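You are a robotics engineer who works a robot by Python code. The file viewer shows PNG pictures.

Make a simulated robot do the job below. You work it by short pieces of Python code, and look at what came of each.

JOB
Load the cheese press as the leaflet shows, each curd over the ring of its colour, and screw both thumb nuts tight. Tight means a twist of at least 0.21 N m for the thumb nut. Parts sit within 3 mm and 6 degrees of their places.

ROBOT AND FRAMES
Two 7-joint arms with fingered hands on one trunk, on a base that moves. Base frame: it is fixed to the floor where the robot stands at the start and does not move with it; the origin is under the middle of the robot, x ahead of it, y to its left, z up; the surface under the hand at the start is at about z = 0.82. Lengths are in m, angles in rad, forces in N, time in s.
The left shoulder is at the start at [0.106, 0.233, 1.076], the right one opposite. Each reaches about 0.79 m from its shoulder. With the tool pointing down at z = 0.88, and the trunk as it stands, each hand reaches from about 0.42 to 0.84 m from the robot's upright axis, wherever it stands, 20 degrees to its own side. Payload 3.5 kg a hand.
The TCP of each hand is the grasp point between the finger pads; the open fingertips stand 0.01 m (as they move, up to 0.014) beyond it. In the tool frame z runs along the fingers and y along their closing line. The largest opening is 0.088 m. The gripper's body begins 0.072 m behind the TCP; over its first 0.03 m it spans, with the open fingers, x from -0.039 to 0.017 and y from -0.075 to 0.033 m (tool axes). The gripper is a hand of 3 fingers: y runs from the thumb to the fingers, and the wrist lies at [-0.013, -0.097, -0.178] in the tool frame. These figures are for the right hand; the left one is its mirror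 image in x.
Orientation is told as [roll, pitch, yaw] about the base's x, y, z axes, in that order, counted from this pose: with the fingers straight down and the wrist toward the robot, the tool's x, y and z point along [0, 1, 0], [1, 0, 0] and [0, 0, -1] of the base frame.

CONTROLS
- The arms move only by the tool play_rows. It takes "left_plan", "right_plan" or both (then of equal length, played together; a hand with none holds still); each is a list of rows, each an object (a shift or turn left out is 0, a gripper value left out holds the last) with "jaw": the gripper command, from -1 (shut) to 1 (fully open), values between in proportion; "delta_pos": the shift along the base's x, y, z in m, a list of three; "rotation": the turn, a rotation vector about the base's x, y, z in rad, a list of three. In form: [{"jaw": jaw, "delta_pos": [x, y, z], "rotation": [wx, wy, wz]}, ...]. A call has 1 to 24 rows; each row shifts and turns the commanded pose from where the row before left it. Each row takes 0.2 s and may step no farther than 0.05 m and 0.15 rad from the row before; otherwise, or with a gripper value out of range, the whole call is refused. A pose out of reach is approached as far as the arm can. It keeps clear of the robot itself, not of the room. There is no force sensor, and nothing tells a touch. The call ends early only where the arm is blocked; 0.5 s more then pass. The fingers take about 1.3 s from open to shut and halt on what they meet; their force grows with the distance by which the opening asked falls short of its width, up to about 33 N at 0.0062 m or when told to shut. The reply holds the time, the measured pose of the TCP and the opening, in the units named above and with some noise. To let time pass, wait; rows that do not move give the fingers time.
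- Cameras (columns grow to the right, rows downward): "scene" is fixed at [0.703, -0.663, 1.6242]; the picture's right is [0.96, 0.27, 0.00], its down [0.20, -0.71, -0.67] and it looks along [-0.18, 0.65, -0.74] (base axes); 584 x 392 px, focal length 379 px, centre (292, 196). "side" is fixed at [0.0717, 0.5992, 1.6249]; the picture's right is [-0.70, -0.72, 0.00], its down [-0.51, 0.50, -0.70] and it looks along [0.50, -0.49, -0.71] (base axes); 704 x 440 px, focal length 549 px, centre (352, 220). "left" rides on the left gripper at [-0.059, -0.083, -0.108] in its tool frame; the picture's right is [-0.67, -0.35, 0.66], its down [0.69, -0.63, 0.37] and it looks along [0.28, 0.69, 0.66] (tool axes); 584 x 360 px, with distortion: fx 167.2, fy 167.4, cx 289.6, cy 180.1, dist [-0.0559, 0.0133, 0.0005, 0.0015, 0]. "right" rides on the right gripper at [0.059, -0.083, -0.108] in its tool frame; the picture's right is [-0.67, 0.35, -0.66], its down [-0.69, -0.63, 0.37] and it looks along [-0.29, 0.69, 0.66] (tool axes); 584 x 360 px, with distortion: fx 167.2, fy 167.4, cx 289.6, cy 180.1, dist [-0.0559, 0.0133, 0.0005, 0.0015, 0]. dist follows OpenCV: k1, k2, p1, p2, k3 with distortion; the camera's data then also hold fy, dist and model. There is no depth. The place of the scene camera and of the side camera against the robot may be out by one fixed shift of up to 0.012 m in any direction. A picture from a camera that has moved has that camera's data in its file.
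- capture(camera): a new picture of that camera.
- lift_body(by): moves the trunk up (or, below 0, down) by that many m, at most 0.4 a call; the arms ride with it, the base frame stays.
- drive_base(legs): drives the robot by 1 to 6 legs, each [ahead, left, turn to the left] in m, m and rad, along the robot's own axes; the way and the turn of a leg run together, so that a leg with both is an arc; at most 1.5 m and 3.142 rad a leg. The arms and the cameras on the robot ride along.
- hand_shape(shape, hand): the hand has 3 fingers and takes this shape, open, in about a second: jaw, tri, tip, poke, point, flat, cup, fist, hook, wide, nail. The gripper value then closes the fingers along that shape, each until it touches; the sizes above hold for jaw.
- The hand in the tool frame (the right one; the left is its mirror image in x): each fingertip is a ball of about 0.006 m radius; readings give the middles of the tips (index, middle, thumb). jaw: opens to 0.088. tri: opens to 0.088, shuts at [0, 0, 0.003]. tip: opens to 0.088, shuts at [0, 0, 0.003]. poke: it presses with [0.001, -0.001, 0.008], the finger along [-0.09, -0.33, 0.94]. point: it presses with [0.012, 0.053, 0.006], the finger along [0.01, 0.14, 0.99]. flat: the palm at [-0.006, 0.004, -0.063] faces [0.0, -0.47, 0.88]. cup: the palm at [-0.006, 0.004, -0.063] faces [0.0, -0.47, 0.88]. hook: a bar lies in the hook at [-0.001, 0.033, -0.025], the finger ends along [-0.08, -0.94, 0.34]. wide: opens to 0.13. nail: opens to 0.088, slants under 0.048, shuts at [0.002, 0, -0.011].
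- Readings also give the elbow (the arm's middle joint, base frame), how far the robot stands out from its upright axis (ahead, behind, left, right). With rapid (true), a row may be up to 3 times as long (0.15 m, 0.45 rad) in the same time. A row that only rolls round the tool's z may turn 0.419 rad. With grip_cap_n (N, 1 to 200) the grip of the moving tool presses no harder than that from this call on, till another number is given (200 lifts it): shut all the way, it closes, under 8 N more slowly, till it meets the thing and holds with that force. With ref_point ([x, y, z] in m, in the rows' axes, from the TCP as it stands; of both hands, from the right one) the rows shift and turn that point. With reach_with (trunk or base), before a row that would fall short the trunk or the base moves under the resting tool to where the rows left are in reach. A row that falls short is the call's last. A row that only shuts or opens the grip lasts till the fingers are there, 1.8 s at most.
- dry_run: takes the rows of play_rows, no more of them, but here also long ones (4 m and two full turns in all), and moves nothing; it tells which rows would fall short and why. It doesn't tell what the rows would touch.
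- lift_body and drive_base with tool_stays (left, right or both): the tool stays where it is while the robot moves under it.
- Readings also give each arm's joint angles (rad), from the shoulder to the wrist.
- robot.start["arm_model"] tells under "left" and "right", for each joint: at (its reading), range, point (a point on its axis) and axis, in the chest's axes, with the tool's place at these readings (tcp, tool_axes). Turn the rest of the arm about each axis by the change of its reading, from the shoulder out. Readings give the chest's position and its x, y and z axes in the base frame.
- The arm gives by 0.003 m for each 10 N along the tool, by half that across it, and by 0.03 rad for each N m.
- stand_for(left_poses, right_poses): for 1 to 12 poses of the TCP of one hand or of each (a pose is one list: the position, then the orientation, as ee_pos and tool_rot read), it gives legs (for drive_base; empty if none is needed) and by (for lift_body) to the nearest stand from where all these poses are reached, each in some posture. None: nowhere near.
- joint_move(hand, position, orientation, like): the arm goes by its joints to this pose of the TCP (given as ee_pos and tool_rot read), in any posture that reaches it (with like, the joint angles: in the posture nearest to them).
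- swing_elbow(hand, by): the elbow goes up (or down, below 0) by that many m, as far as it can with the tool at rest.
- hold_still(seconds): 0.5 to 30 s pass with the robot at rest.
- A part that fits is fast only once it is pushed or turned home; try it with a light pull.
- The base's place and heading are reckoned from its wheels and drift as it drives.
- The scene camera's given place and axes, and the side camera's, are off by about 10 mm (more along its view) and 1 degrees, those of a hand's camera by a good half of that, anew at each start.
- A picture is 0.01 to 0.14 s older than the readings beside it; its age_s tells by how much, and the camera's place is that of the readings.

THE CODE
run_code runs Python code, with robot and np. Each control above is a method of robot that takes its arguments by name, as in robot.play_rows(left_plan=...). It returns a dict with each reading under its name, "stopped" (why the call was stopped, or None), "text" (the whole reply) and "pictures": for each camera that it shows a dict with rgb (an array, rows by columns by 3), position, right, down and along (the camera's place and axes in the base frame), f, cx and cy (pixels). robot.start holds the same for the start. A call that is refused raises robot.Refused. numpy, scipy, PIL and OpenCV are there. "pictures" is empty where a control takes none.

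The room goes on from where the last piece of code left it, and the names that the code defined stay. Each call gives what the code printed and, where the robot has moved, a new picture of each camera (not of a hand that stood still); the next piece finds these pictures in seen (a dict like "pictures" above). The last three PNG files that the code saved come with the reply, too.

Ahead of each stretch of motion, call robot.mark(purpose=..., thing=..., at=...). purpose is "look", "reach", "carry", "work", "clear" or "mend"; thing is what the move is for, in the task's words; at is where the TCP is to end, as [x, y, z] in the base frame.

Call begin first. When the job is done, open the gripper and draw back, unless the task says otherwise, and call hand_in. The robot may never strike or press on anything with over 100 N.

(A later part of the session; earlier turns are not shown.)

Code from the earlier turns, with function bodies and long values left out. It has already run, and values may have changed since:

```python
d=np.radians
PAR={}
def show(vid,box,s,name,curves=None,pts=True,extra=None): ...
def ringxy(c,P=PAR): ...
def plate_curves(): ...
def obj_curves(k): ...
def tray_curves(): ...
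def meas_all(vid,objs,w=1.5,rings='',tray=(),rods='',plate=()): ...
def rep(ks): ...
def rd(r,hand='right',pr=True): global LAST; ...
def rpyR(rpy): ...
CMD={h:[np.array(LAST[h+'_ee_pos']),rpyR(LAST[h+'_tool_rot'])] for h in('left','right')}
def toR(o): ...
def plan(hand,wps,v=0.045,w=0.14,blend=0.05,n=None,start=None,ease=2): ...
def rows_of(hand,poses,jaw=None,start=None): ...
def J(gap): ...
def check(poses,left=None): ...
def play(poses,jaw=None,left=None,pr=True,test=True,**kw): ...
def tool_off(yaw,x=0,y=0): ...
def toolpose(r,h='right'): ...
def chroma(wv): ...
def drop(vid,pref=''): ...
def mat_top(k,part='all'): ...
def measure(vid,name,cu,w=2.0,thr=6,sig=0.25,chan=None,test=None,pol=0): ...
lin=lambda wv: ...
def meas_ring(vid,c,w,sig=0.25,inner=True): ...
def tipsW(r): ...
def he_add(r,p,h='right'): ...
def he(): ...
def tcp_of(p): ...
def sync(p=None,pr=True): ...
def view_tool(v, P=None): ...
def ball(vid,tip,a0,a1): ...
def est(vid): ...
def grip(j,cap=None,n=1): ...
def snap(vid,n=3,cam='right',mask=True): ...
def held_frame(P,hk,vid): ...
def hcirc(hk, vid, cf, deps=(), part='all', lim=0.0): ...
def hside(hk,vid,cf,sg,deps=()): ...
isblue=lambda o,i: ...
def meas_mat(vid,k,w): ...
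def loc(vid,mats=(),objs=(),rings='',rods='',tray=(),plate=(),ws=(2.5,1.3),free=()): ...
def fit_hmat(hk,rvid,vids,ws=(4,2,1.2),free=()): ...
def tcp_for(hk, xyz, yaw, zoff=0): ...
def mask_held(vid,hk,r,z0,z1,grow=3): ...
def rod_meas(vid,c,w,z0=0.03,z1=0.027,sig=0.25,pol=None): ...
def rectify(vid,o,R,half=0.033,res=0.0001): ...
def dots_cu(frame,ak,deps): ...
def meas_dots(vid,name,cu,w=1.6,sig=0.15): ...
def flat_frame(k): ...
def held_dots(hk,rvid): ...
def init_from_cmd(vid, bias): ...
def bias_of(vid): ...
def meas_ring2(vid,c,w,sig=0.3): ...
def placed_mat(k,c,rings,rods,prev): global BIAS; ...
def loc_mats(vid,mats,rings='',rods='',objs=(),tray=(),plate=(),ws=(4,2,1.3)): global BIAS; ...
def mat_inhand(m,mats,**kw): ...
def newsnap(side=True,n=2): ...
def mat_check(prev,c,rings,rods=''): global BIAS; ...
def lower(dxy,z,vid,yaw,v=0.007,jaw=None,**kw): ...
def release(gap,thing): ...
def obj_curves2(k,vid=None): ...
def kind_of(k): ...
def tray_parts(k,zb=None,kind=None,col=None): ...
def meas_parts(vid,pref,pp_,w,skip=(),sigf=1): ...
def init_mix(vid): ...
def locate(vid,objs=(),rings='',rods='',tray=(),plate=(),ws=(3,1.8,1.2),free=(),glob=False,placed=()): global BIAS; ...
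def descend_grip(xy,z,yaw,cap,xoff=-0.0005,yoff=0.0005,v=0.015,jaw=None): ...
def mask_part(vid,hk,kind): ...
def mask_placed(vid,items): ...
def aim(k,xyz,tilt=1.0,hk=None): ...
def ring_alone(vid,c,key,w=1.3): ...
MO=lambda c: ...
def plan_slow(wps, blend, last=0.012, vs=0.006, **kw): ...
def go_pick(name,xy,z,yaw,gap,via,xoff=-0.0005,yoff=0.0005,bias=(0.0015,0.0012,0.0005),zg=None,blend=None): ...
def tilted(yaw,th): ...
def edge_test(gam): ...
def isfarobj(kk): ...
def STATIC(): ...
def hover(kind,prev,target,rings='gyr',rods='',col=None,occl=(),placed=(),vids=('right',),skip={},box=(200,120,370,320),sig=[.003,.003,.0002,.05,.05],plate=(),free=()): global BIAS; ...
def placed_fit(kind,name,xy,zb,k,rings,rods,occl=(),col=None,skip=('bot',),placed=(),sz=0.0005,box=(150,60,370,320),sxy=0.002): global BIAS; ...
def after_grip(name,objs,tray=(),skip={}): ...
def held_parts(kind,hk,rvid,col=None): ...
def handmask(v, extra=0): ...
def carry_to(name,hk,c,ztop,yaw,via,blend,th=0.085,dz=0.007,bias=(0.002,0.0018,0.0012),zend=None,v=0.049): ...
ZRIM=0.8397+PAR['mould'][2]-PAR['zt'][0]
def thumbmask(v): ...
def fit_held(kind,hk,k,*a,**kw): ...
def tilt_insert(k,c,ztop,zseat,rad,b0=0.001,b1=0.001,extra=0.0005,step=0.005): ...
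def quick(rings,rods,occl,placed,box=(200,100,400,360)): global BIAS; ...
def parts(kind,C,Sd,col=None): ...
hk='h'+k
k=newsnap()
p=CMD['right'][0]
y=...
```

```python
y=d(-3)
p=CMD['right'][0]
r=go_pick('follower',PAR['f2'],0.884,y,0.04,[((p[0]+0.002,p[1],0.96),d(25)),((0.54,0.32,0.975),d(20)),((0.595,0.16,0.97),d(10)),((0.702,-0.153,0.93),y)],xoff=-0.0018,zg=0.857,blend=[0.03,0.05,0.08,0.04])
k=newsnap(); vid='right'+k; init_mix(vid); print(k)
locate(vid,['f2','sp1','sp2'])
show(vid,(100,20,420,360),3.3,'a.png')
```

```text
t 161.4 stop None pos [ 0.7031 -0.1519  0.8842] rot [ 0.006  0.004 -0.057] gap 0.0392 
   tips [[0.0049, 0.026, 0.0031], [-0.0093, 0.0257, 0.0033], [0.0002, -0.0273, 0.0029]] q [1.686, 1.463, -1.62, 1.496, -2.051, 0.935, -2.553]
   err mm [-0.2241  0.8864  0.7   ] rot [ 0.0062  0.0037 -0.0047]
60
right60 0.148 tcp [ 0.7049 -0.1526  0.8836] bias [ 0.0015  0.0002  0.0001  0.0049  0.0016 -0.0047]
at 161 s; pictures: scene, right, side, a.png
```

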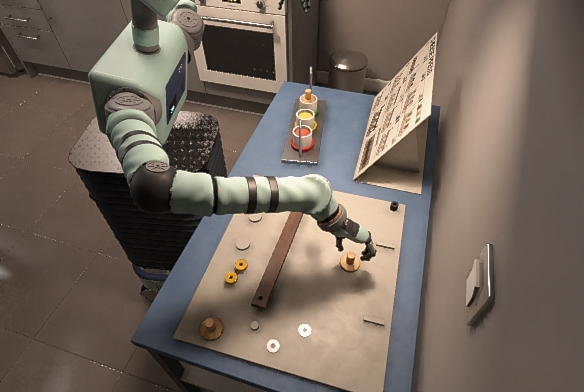

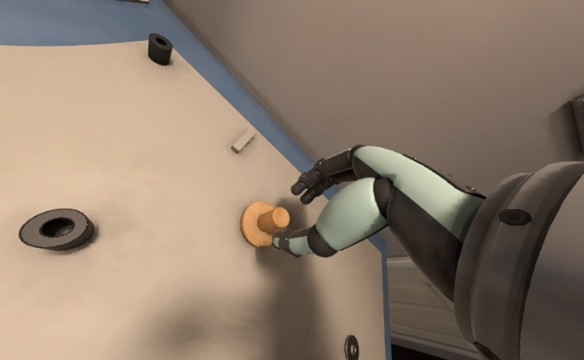

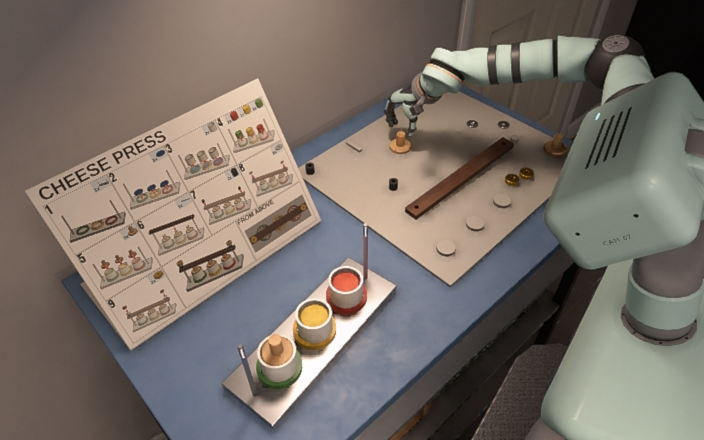

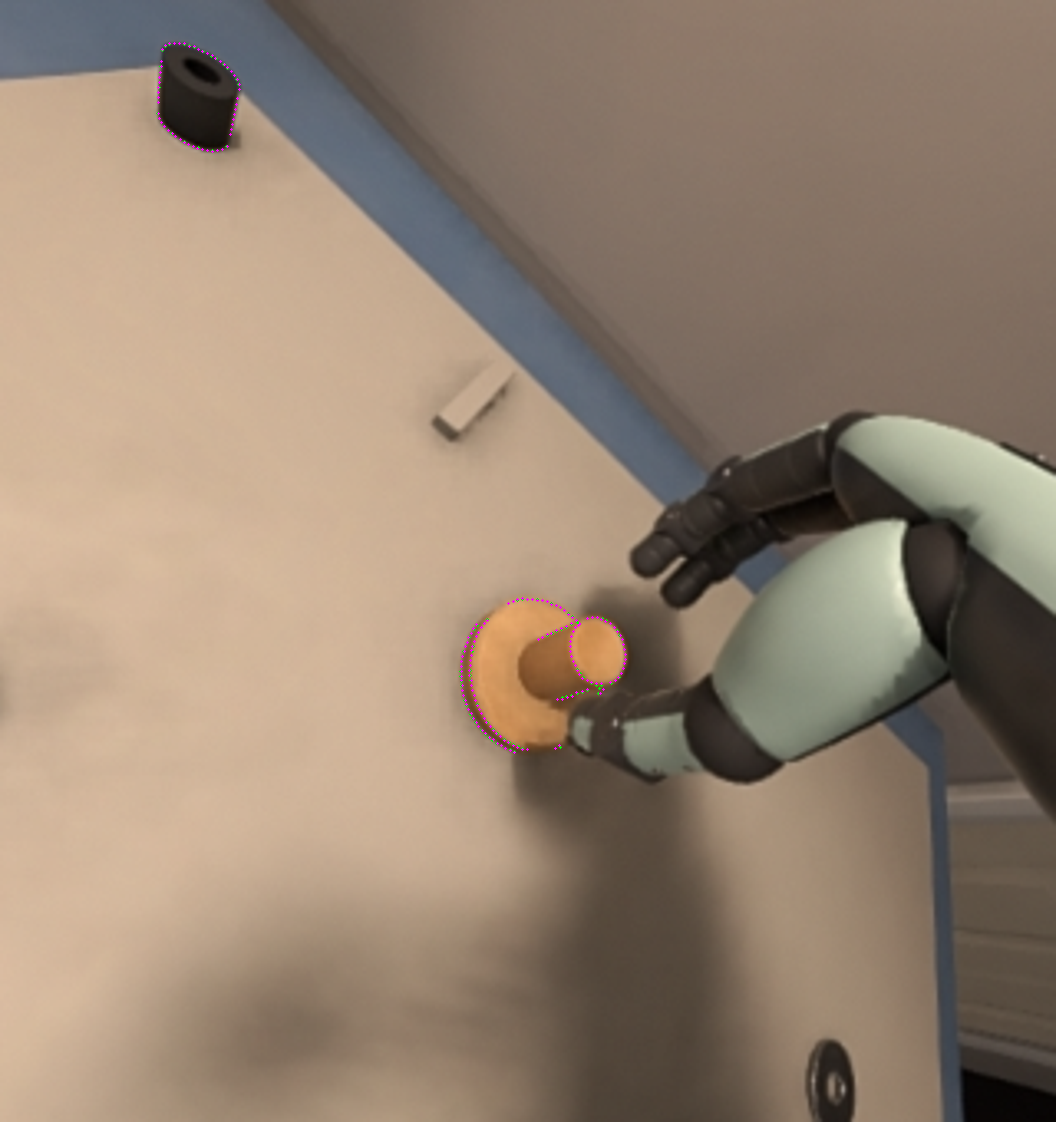

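```python
r=descend_grip(PAR['f2'],0.857,y,8,xoff=-0.002,yoff=0.0015,jaw=J(0.034))
hk=after_grip('f2',['sp1','sp2'])
print(hk)
```

```text
t 162.5 stop None pos [ 0.7036 -0.1486  0.8582] rot [ 0.006  0.004 -0.059] gap 0.0346 
   tips [[0.0052, 0.0231, 0.003], [-0.0089, 0.0222, 0.0028], [-0.0006, -0.0237, 0.0016]] q [1.634, 1.442, -1.623, 1.499, -2.089, 0.883, -2.484]
   err mm [1.307  2.9202 1.3334] rot [ 0.0062  0.0037 -0.0067]
t 164.2 stop None pos [ 0.7037 -0.1485  0.858 ] rot [ 0.006  0.004 -0.057] gap 0.0139 
   tips [[0.0045, 0.011, 0.0039], [-0.0089, 0.0117, 0.0026], [-0.0003, -0.0144, 0.002]] q [1.634, 1.442, -1.623, 1.497, -2.089, 0.881, -2.484]
right61 0.101 tcp [ 0.7031 -0.1503  0.8563] bias [ 0.0008  0.0013 -0.0006  0.0069 -0.0002 -0.0057]
before [-0.0032  0.0023  0.0297 -0.0002 -0.0069]
h61 0.128 [-0.0029  0.0016  0.0299 -0.0008 -0.0094] +- [0.0002 0.0002 0.0002 0.0033 0.0036] eb [-0.0001] 
  bottom [ 0.7045 -0.153   0.8264] axis [-0.0005  0.0025  1.    ]
h61
at 164 s; pictures: scene, right, side, c.png
```

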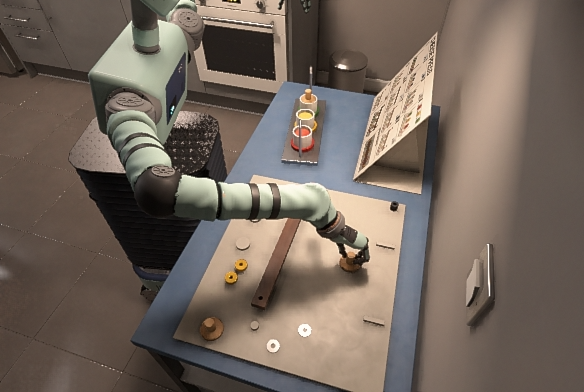

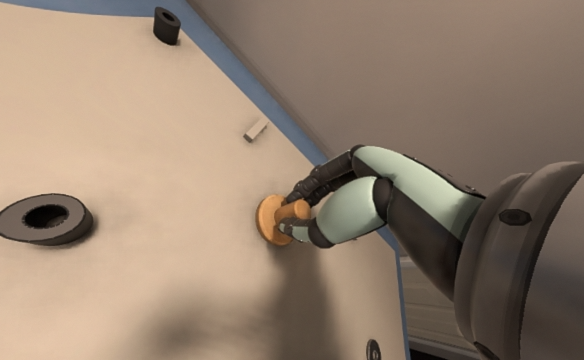

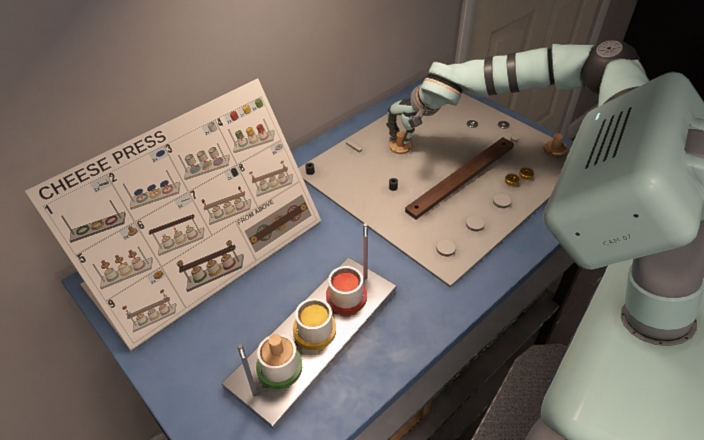

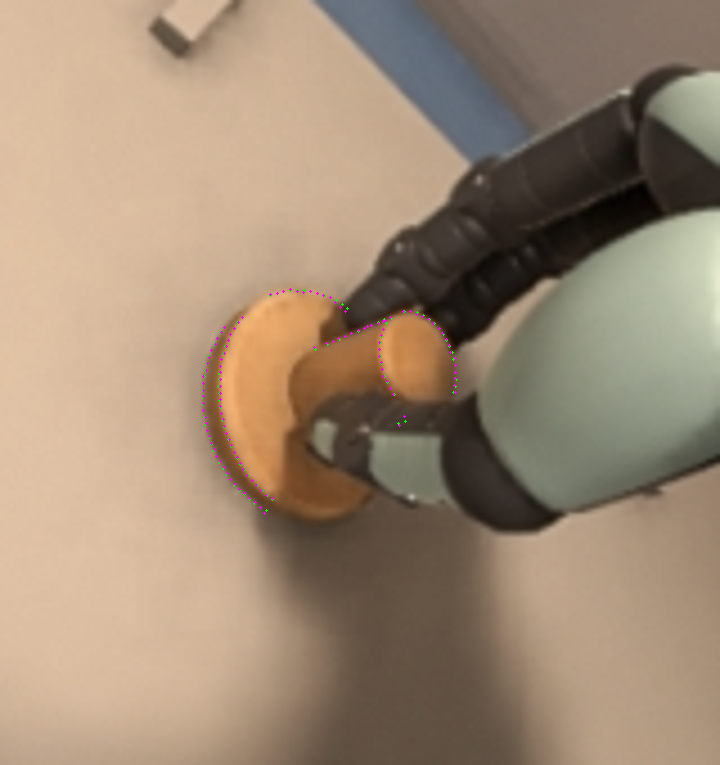

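```python
y=d(20); p=CMD['right'][0]
r=carry_to('follower',hk,PAR['My2'][:2],ZRIM,y,lambda T,Rt:[((p[0]-0.003,p[1],0.92),d(-3)),((0.60,0.13,0.975),d(12)),((0.56,0.255,0.975),tilted(d(18),0.03)),(T+[0.003,0,0.035],Rt)],[0.04,0.08,0.05,0.03],th=0.055,zend=0.91,bias=(0.0,0.0018,0.0015))
FO=lambda c:(*ringxy(c),0.885,0.92,0.011)
k,off=hover('fol',hk,'My2','gyr','AB',occl=[MO('g'),MO('y'),MO('r'),FO('g')],placed=['Fg','My2','Mr2'],free=['My2'],skip={'right':('bot',)})
print(k,PAR['My2'])
```

```text
18 t 168.6 stop None pos [0.4747 0.3138 0.9252] rot [0.002 0.056 0.35 ] gap 0.0135 
   tips [[0.0043, 0.0112, 0.0033], [-0.0109, 0.0118, 0.0038], [-0.0003, -0.0144, 0.002]] q [2.152, 0.557, -1.593, 1.782, -2.288, 1.477, -1.941]
   err mm [0.4592 2.4543 1.7557] rot [0.0015 0.0016 0.0008]
right62 0.124 tcp [0.4752 0.3137 0.9256] +- [0.0001 0.0002 0.0001] bias [ 0.001   0.0024  0.0022  0.0041  0.0008 -0.0002]
h62 0.2 [-0.0027  0.0004  0.03    0.044   0.016 ] +- [0.0002 0.0002 0.0002 0.0053 0.0066] eb [-0.0002] 
  bottom [0.4749 0.3109 0.8956] axis [0.0991 0.0146 0.995 ]
  off mm [-1.152   0.1374] [('hfar', -0.04), ('hcham', -0.2), ('htop', -0.14), ('htopn', 0.09), ('hs-1', -0.12)]
62 [0.4761 0.3108 0.8399]
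at 169 s; pictures: scene, right, side, a.png, b.png
```

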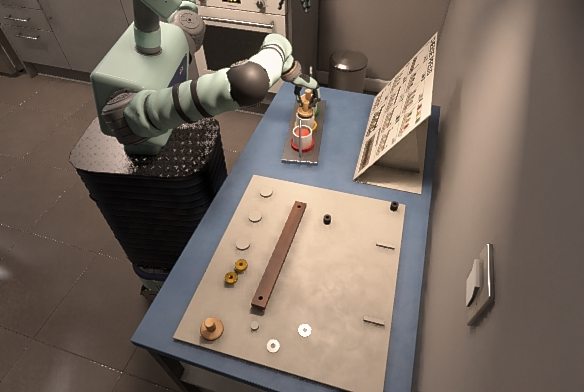

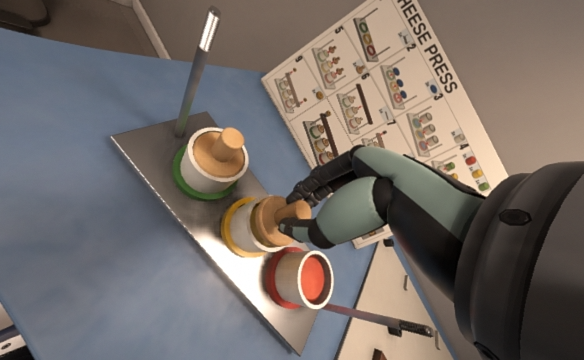

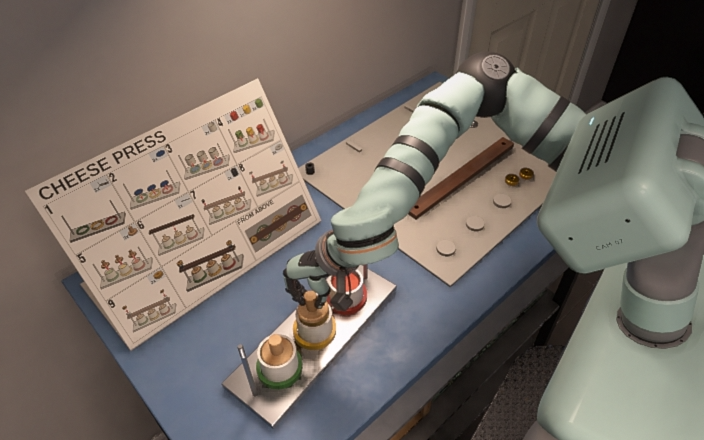

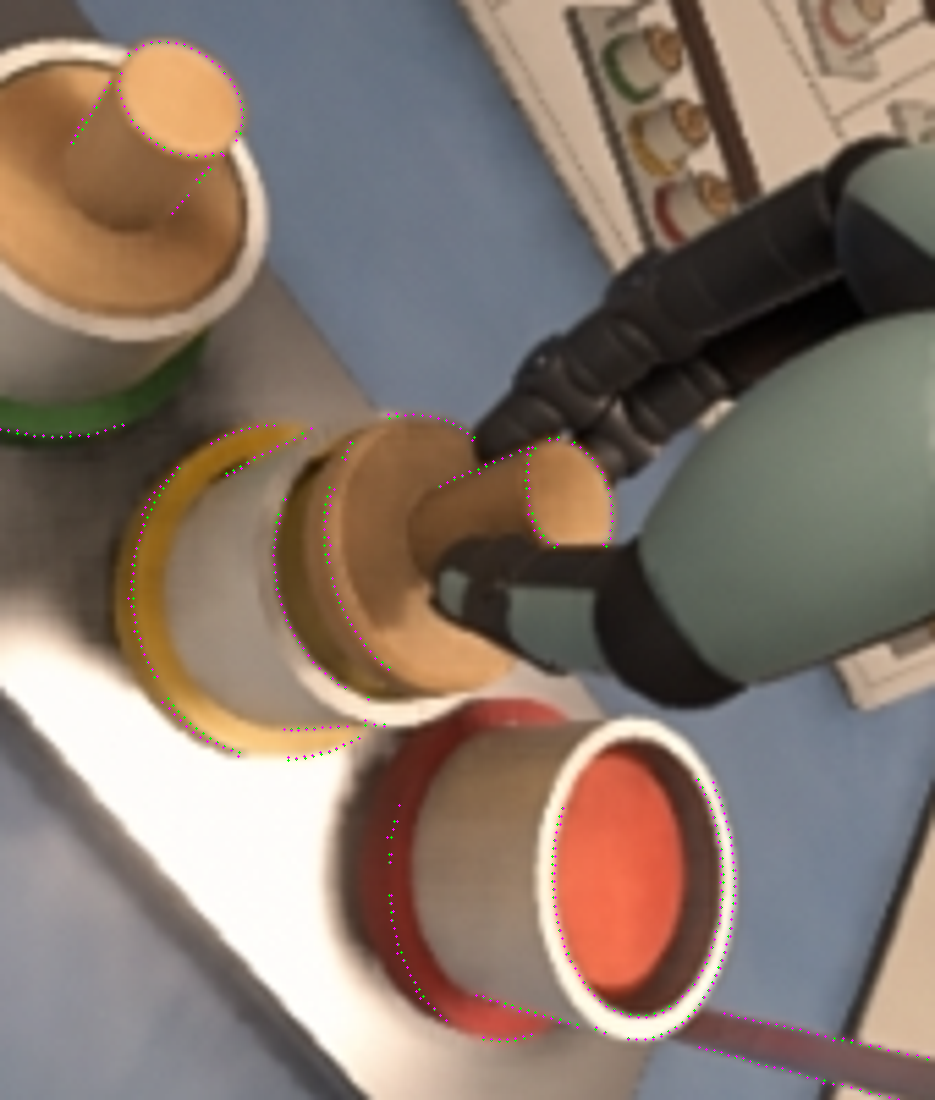

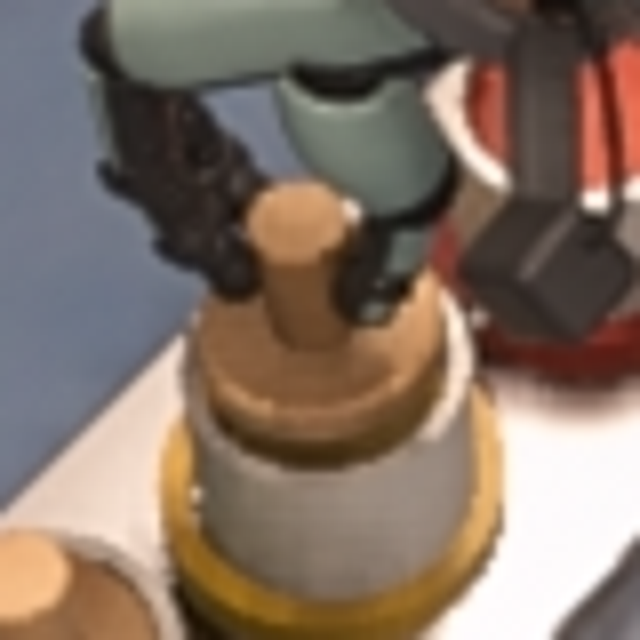

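```python
r=play(tilt_insert(k,PAR['My2'][:2],ZRIM,0.8802,0.0235,extra=0.0),test=False)
hk='h'+k
k,off=hover('fol',hk,'My2','gyr','AB',occl=[MO('g'),MO('y'),MO('r'),FO('g')],placed=['Fg','Mr2'],skip={'right':('bot','cham','far')},sig=[.002,.002,.002,.05,.05])
```

```text
t 170.7 stop None pos [0.4724 0.3128 0.9101] rot [-0.015 -0.044  0.348] gap 0.0139 
   tips [[0.0043, 0.0112, 0.0033], [-0.0109, 0.0118, 0.0038], [-0.0003, -0.0144, 0.002]] q [2.122, 0.531, -1.632, 1.85, -2.466, 1.51, -1.827]
   err mm [-0.0176  2.0307  2.1466] rot [ 0.0051  0.0009 -0.0007]
right63 0.161 tcp [0.4724 0.3125 0.9098] +- [0.0001 0.0002 0.0001] bias [-0.      0.0017  0.0019  0.0061  0.0021 -0.0001]
h63 0.172 [-0.0028  0.0008  0.0302  0.061   0.0354] +- [0.0009 0.0012 0.0011 0.015  0.0103] eb [-0.0001] 
  bottom [0.4754 0.3101 0.8797] axis [ 0.0241 -0.0143  0.9996]
  off mm [-0.6506 -0.6389] [('htop', -0.04), ('htopn', 0.03), ('hs-1', -0.03)]
at 171 s; pictures: scene, right, side, a.png, b.png
```

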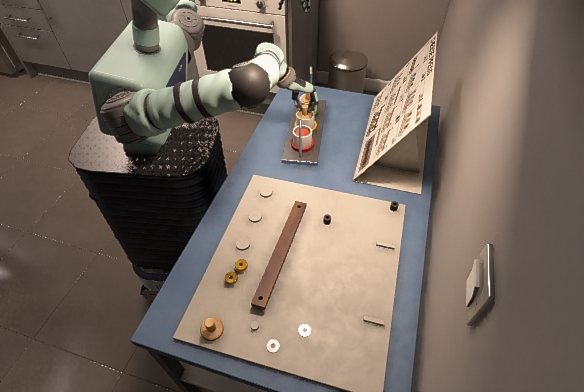

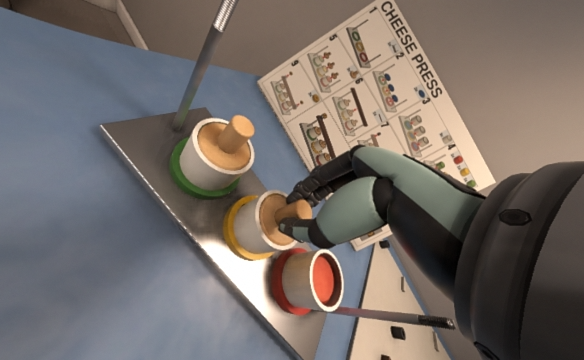

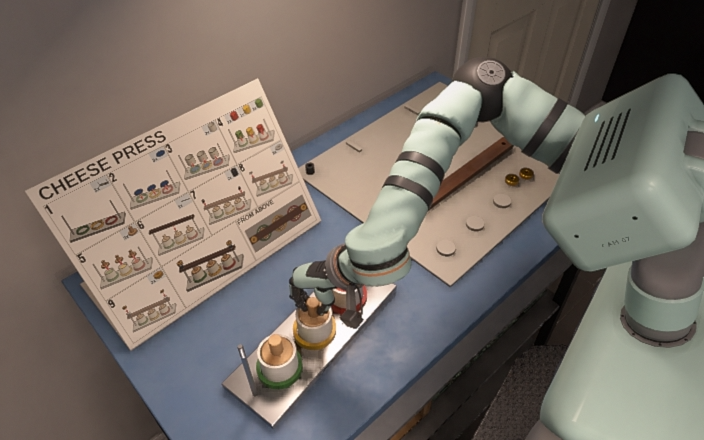

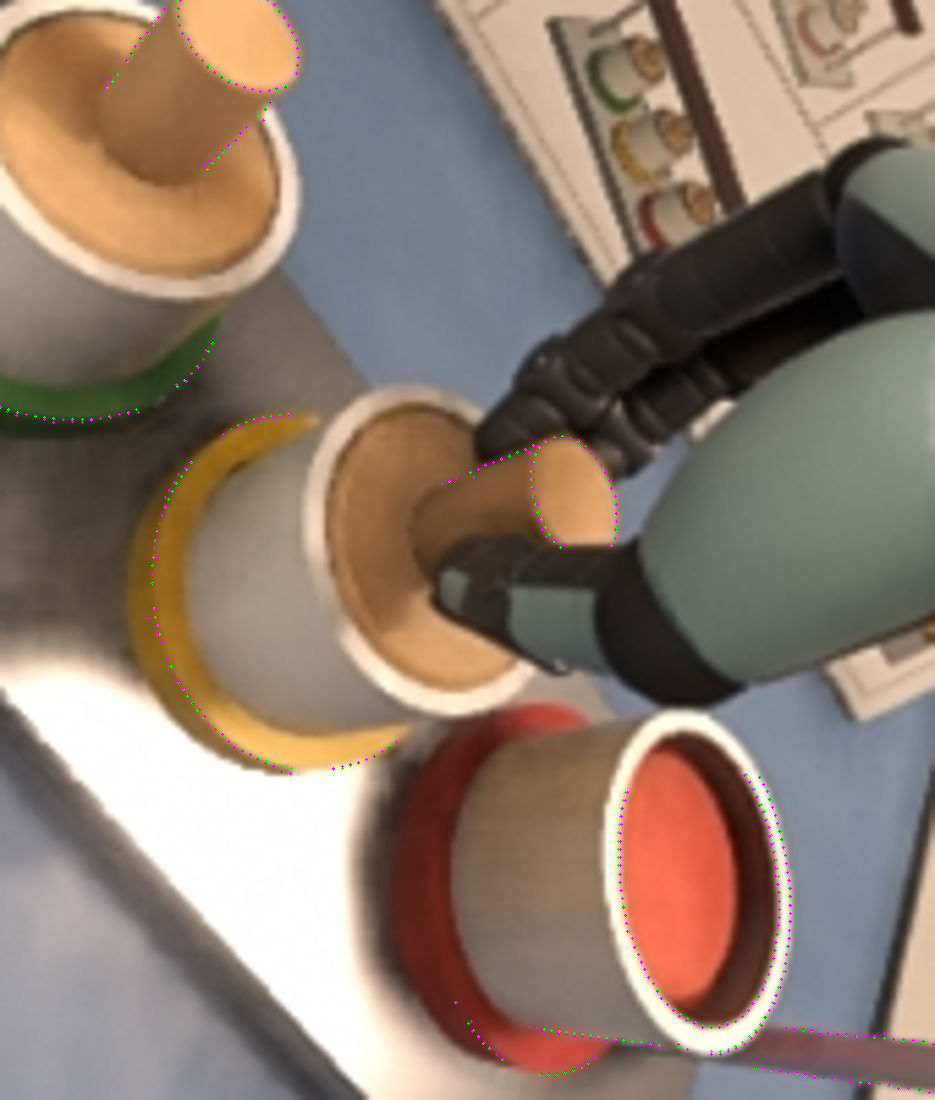

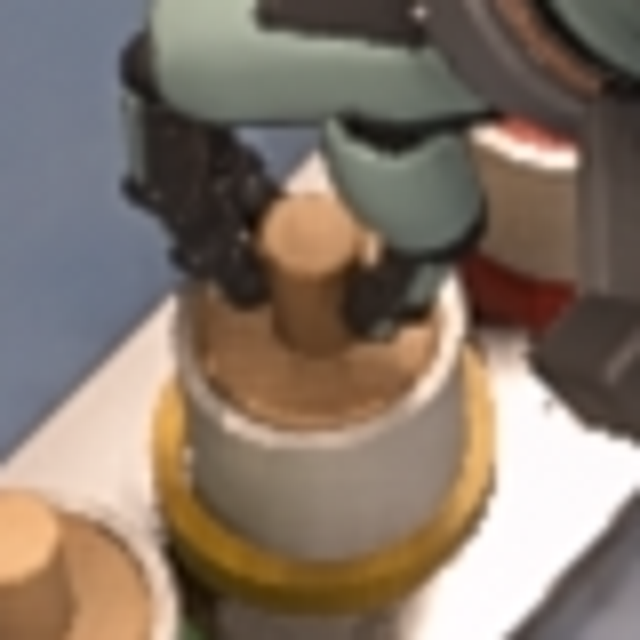

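```python
r=release(0.04,'follower')
k=newsnap(); print(k)
OC=[MO('g'),MO('y'),MO('r'),FO('g'),FO('y')]
placed_fit('fol','Fy',PAR['My2'][:2],0.8798,k,'gyr','AB',OC,placed=['Fg','Mr2'],sz=0.001,box=(170,90,380,330),skip=('bot','cham','far'),sxy=0.0008)
p=CMD['right'][0]
for yy in (-25,-35,-45,-55):
    y=d(yy)
    print(yy,check(plan('right',[((p[0]+0.003,p[1],0.96),d(20)),((0.56,0.255,0.975),d(15)),((0.585,0.12,0.97),d(5)),((0.453,-0.387,0.93),y),((0.451,-0.39,0.856),y)])))
```

```text
t 172.1 stop None pos [0.4729 0.3135 0.9086] rot [-0.017 -0.041  0.346] gap 0.0386 
   tips [[0.0045, 0.0268, 0.0034], [-0.0085, 0.0257, 0.0042], [-0.0001, -0.0266, 0.002]] q [2.122, 0.531, -1.632, 1.852, -2.466, 1.51, -1.826]
64
Fy 0.14 [0.4763 0.3097 0.8799] [0.0004 0.0001 0.0004] off mm [ 0.1971 -1.0672] bias [-0.0001  0.0016  0.0014  0.0043  0.0032 -0.0005]
-25 every row is in reach
-35 every row is in reach
-45 every row is in reach
-55 every row is in reach
at 172 s; pictures: scene, right, side, b.png
```

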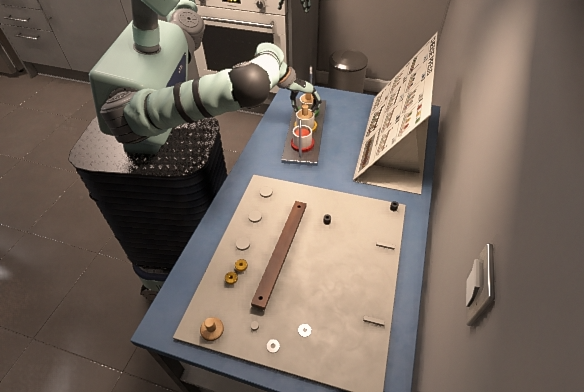

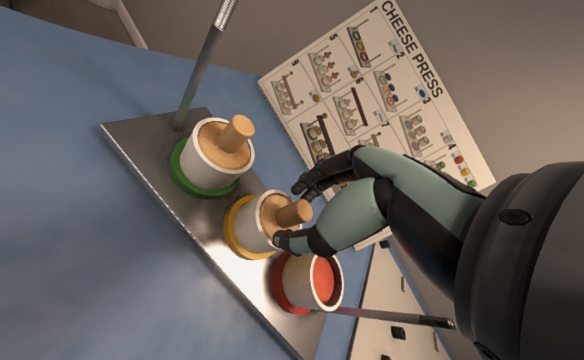

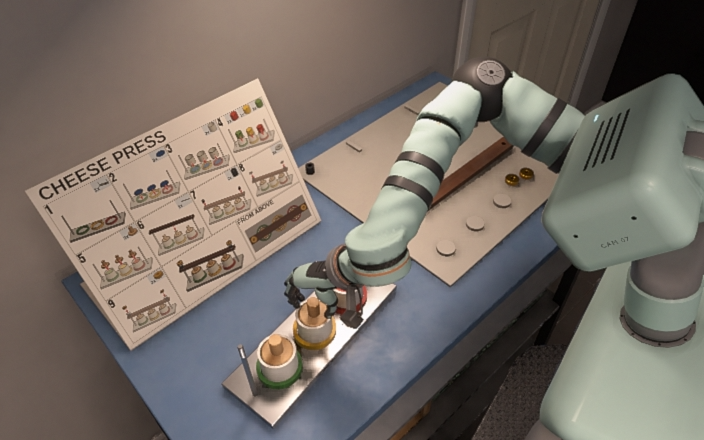

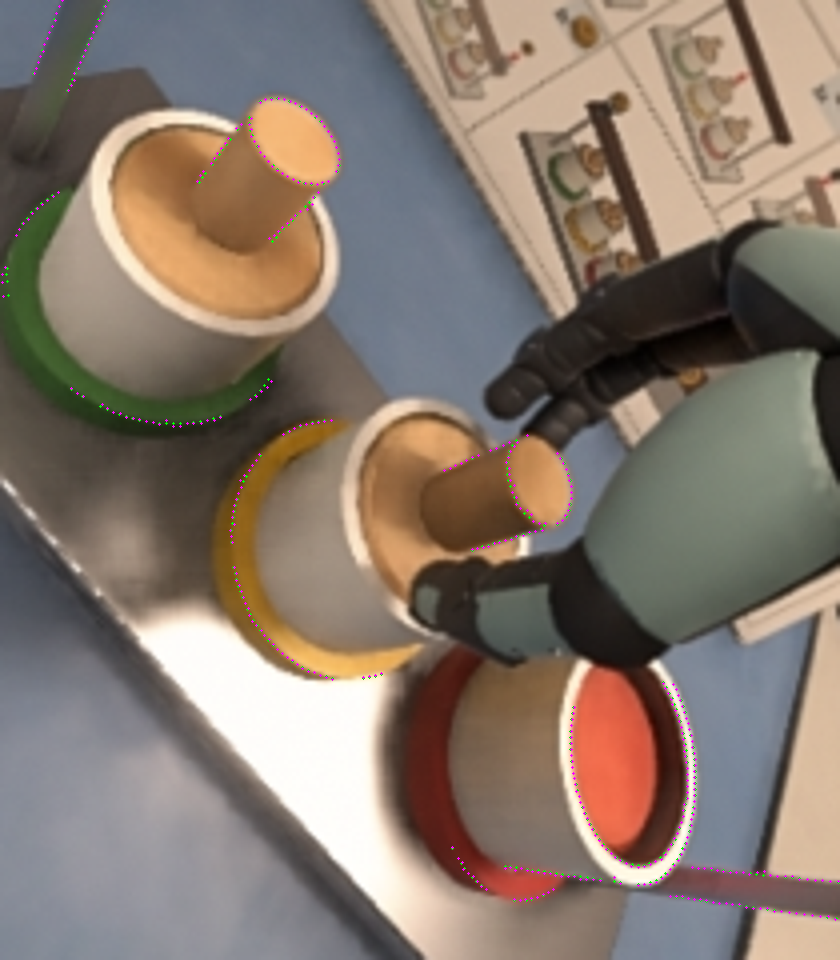

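```python
y=d(-35)
p=CMD['right'][0]
r=go_pick('follower',PAR['f3'],0.886,y,0.042,[((p[0]+0.003,p[1],0.96),d(20)),((0.56,0.255,0.975),d(15)),((0.585,0.12,0.97),d(5)),((0.452,-0.386,0.935),y)],xoff=-0.0025,yoff=0.0012,zg=0.857,blend=[0.03,0.05,0.08,0.04])
k=newsnap(); vid='right'+k; init_mix(vid); print(k)
show(vid,(0,0,420,360),2.8,'a.png',curves=[c for c,_ in tray_parts('f3').values()])
```

```text
t 177.6 stop None pos [ 0.4505 -0.3842  0.8886] rot [ 0.004 -0.002 -0.614] gap 0.0405 
   tips [[0.005, 0.0275, 0.0028], [-0.0089, 0.027, 0.0033], [0.0, -0.0269, 0.0022]] q [1.892, 2.426, -1.96, 2.056, -2.299, 1.04, -2.4]
   err mm [-0.1808  4.5422  3.1   ] rot [ 0.0021 -0.0039 -0.0031]
65
at 178 s; pictures: scene, right, side, a.png
```

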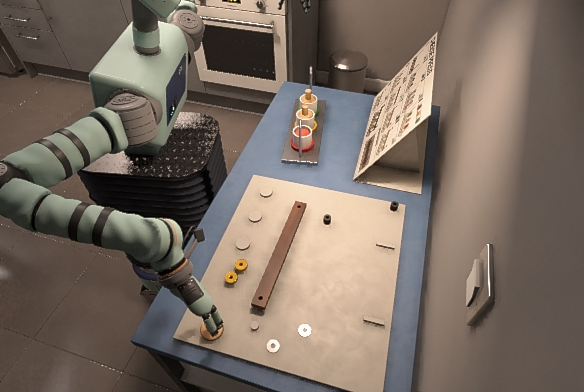

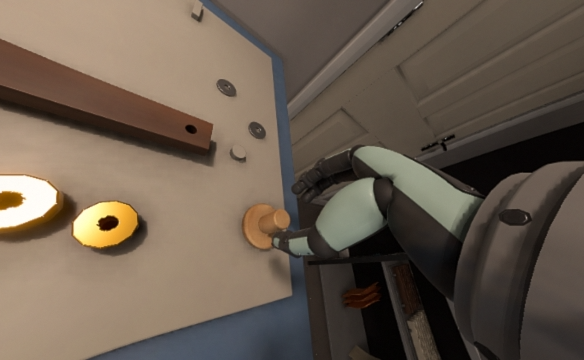

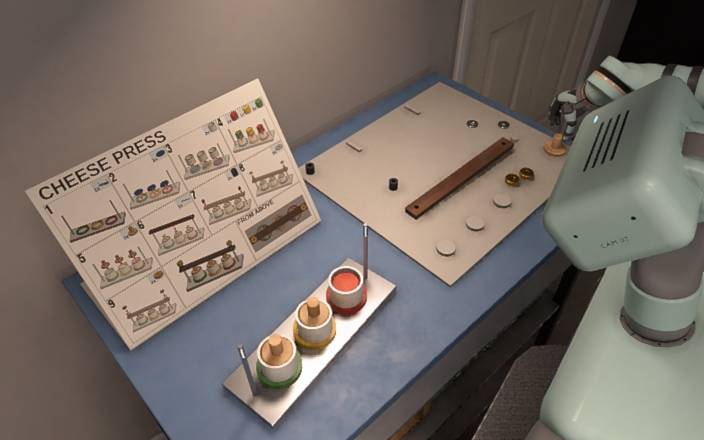

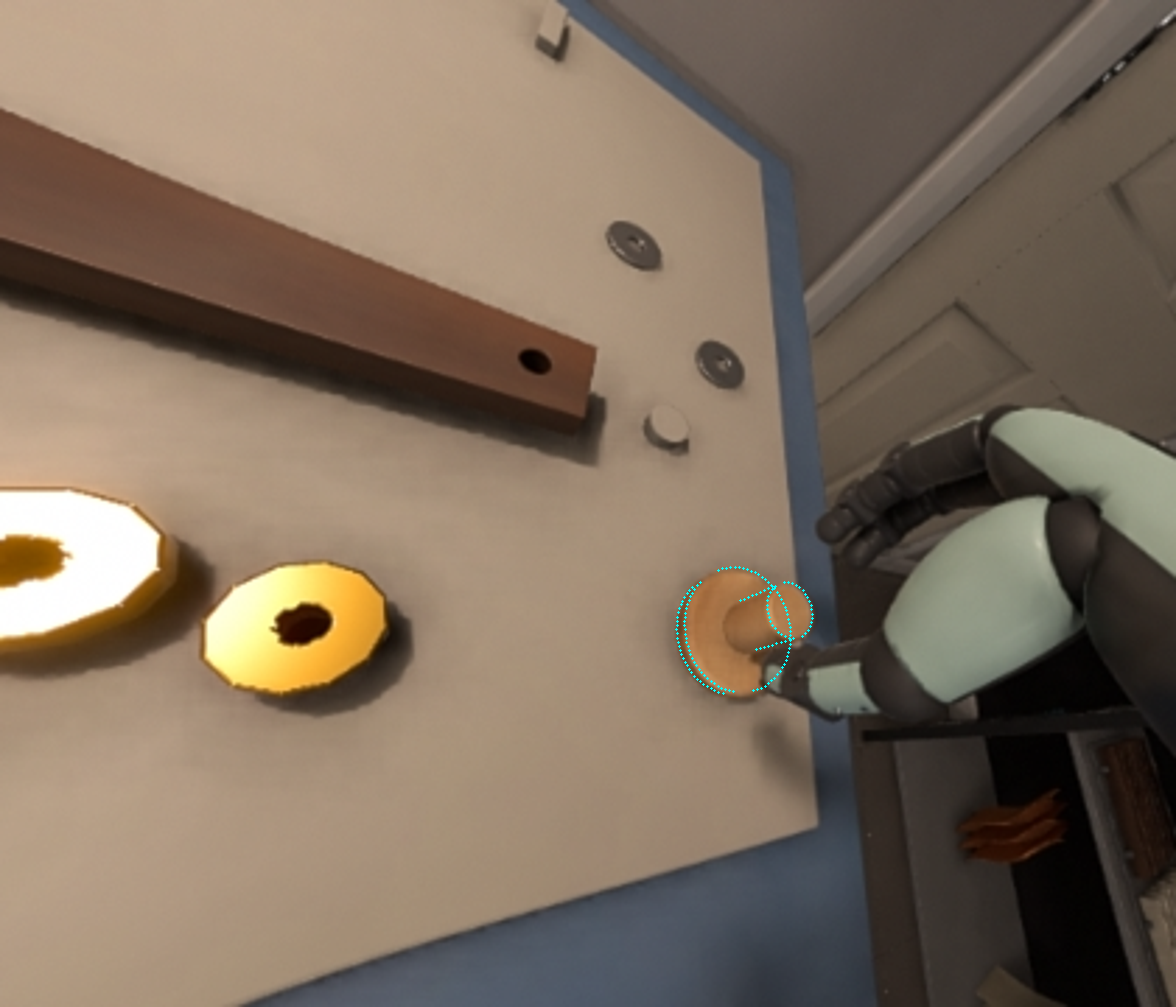

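```python
locate(vid,['f3'],tray=list(tray_curves()),free=['f3']); print(PAR['f3'])
show(vid,(0,0,420,360),2.8,'a.png')
```

```text
right65 0.096 tcp [ 0.4508 -0.3851  0.8876] bias [ 0.0001  0.0036  0.0021  0.0022 -0.0055 -0.0024]
[ 0.4501 -0.39  ]
at 178 s; pictures: a.png
```

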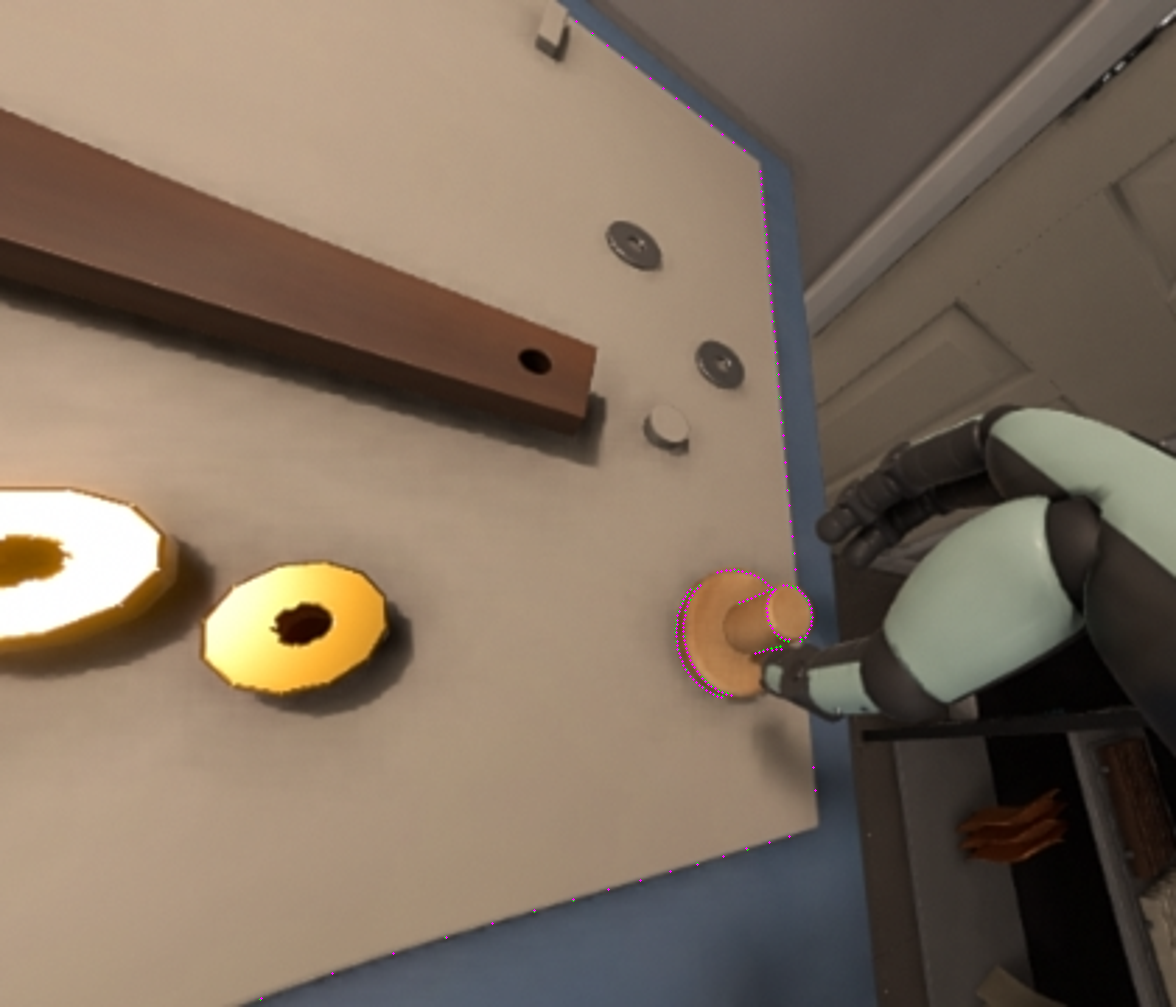

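```python
r=descend_grip(PAR['f3'],0.857,y,8,xoff=-0.0025,yoff=0.0013,jaw=J(0.034))
hk=after_grip('f3',[],tray=list(tray_curves()))
print(hk)
```

```text
t 178.7 stop None pos [ 0.449  -0.3892  0.8576] rot [ 0.004  0.    -0.614] gap 0.0336 
   tips [[0.0043, 0.0229, 0.0035], [-0.0094, 0.0238, 0.0035], [-0.0004, -0.0228, 0.0025]] q [1.822, 2.379, -2.033, 2.037, -2.339, 0.897, -2.255]
   err mm [-1.3504  1.6036  2.7056] rot [ 0.0033 -0.0023 -0.0031]
t 180.0 stop None pos [ 0.4491 -0.3892  0.858 ] rot [ 0.004 -0.002 -0.614] gap 0.0141 
   tips [[0.0055, 0.0111, 0.0031], [-0.0089, 0.0087, 0.0026], [-0.0003, -0.0184, 0.0014]] q [1.822, 2.379, -2.033, 2.037, -2.339, 0.897, -2.255]
right66 0.08 tcp [ 0.4496 -0.3882  0.8577] bias [-0.0007  0.0026  0.0028  0.0008 -0.0045 -0.0031]
before [-0.0013  0.0012  0.0311  0.0032 -0.0032]
h66 0.132 [-0.0009 -0.0009  0.0308  0.0066 -0.0026] +- [0.0002 0.0002 0.0002 0.0032 0.0037] eb [0.0001] 
  bottom [ 0.4485 -0.3884  0.8268] axis [ 0.0024 -0.0025  1.    ]
h66
at 180 s; pictures: scene, right, side, c.png
```

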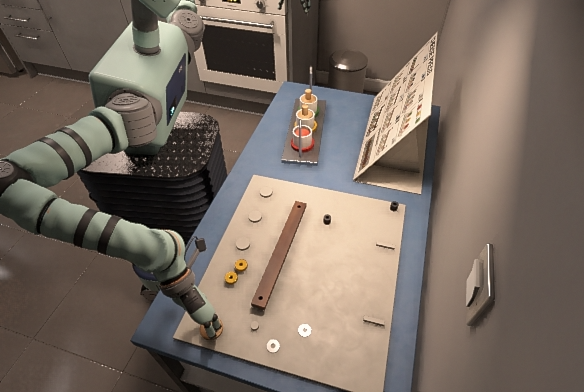

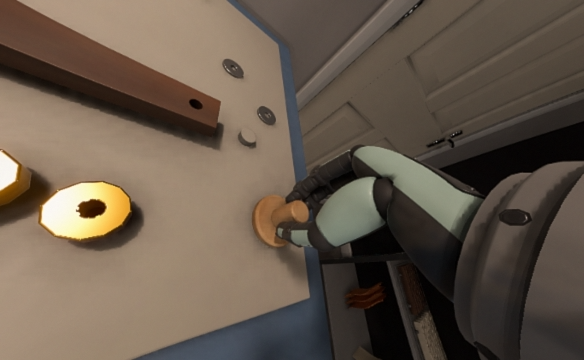

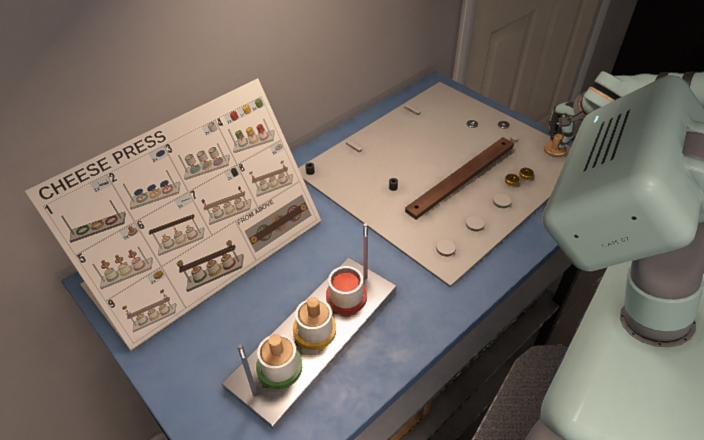

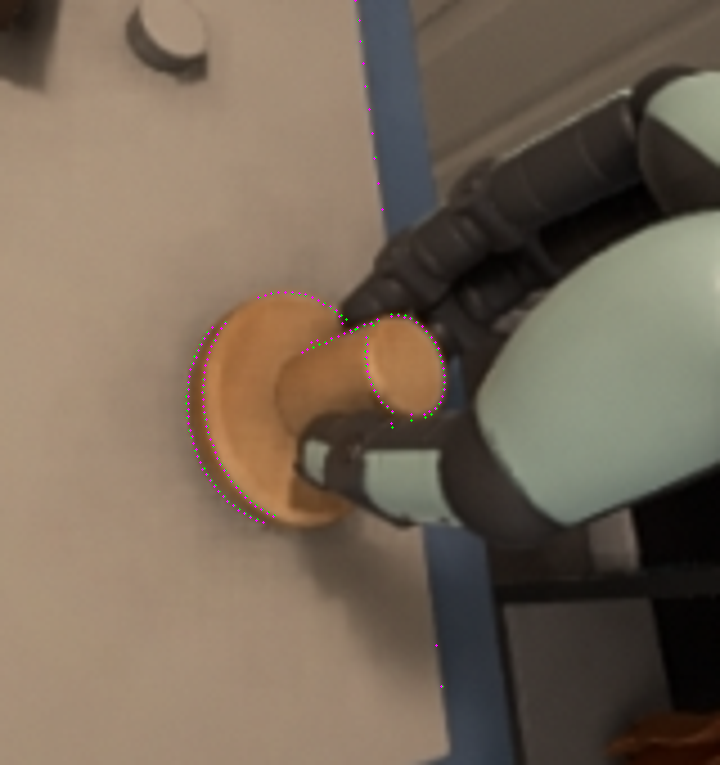

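```python
y=d(-3); p=CMD['right'][0]
r=carry_to('follower',hk,PAR['Mr2'][:2],ZRIM,y,lambda T,Rt:[((p[0]+0.002,p[1]+0.003,0.93),d(-35)),((0.59,0.06,0.985),d(-10)),((0.58,0.228,0.985),tilted(y,0.03)),(np.r_[T[:2]+[0.003,0.001],0.98],Rt)],[0.04,0.08,0.05,0.03],th=0.05,zend=0.911,bias=(0.001,0.002,0.001))
k,off=hover('fol',hk,'Mr2','gyr','',occl=[MO('g'),MO('y'),MO('r'),FO('g'),FO('y')],placed=['Fy','Mr2'],free=['Mr2'],skip={'right':('bot',)},plate=list(plate_curves()),box=(130,100,370,320))
print(k,PAR['Mr2'])
```

```text
22 t 185.2 stop None pos [0.4884 0.2315 0.9275] rot [ 0.002  0.05  -0.053] gap 0.0118 
   tips [[0.0061, 0.011, 0.0029], [-0.0095, 0.0097, 0.0028], [0.0005, -0.0152, 0.0017]] q [2.037, 0.71, -1.501, 1.946, -2.498, 1.874, -1.803]
   err mm [-0.185   4.5054  2.7618] rot [ 0.002  -0.0001 -0.0007]
right67 0.167 tcp [0.4891 0.2307 0.9267] +- [0.0002 0.0001 0.0001] bias [ 0.0005  0.0037  0.0019  0.0042  0.0025 -0.0001]
h67 0.169 [-0.0008  0.0001  0.0308  0.0437  0.0164] +- [0.0002 0.0002 0.0002 0.0048 0.0069] eb [0.0001] 
  bottom [0.4875 0.2301 0.8959] axis [ 0.095  -0.0255  0.9952]
  off mm [-0.4057  2.0378] [('hfar', 0.06), ('hcham', 0.03), ('htop', 0.03), ('htopn', 0.07), ('hs1', -0.6), ('hs-1', -0.04)]
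67 [0.4879 0.228  0.8399]
at 185 s; pictures: scene, right, side, a.png, b.png
```

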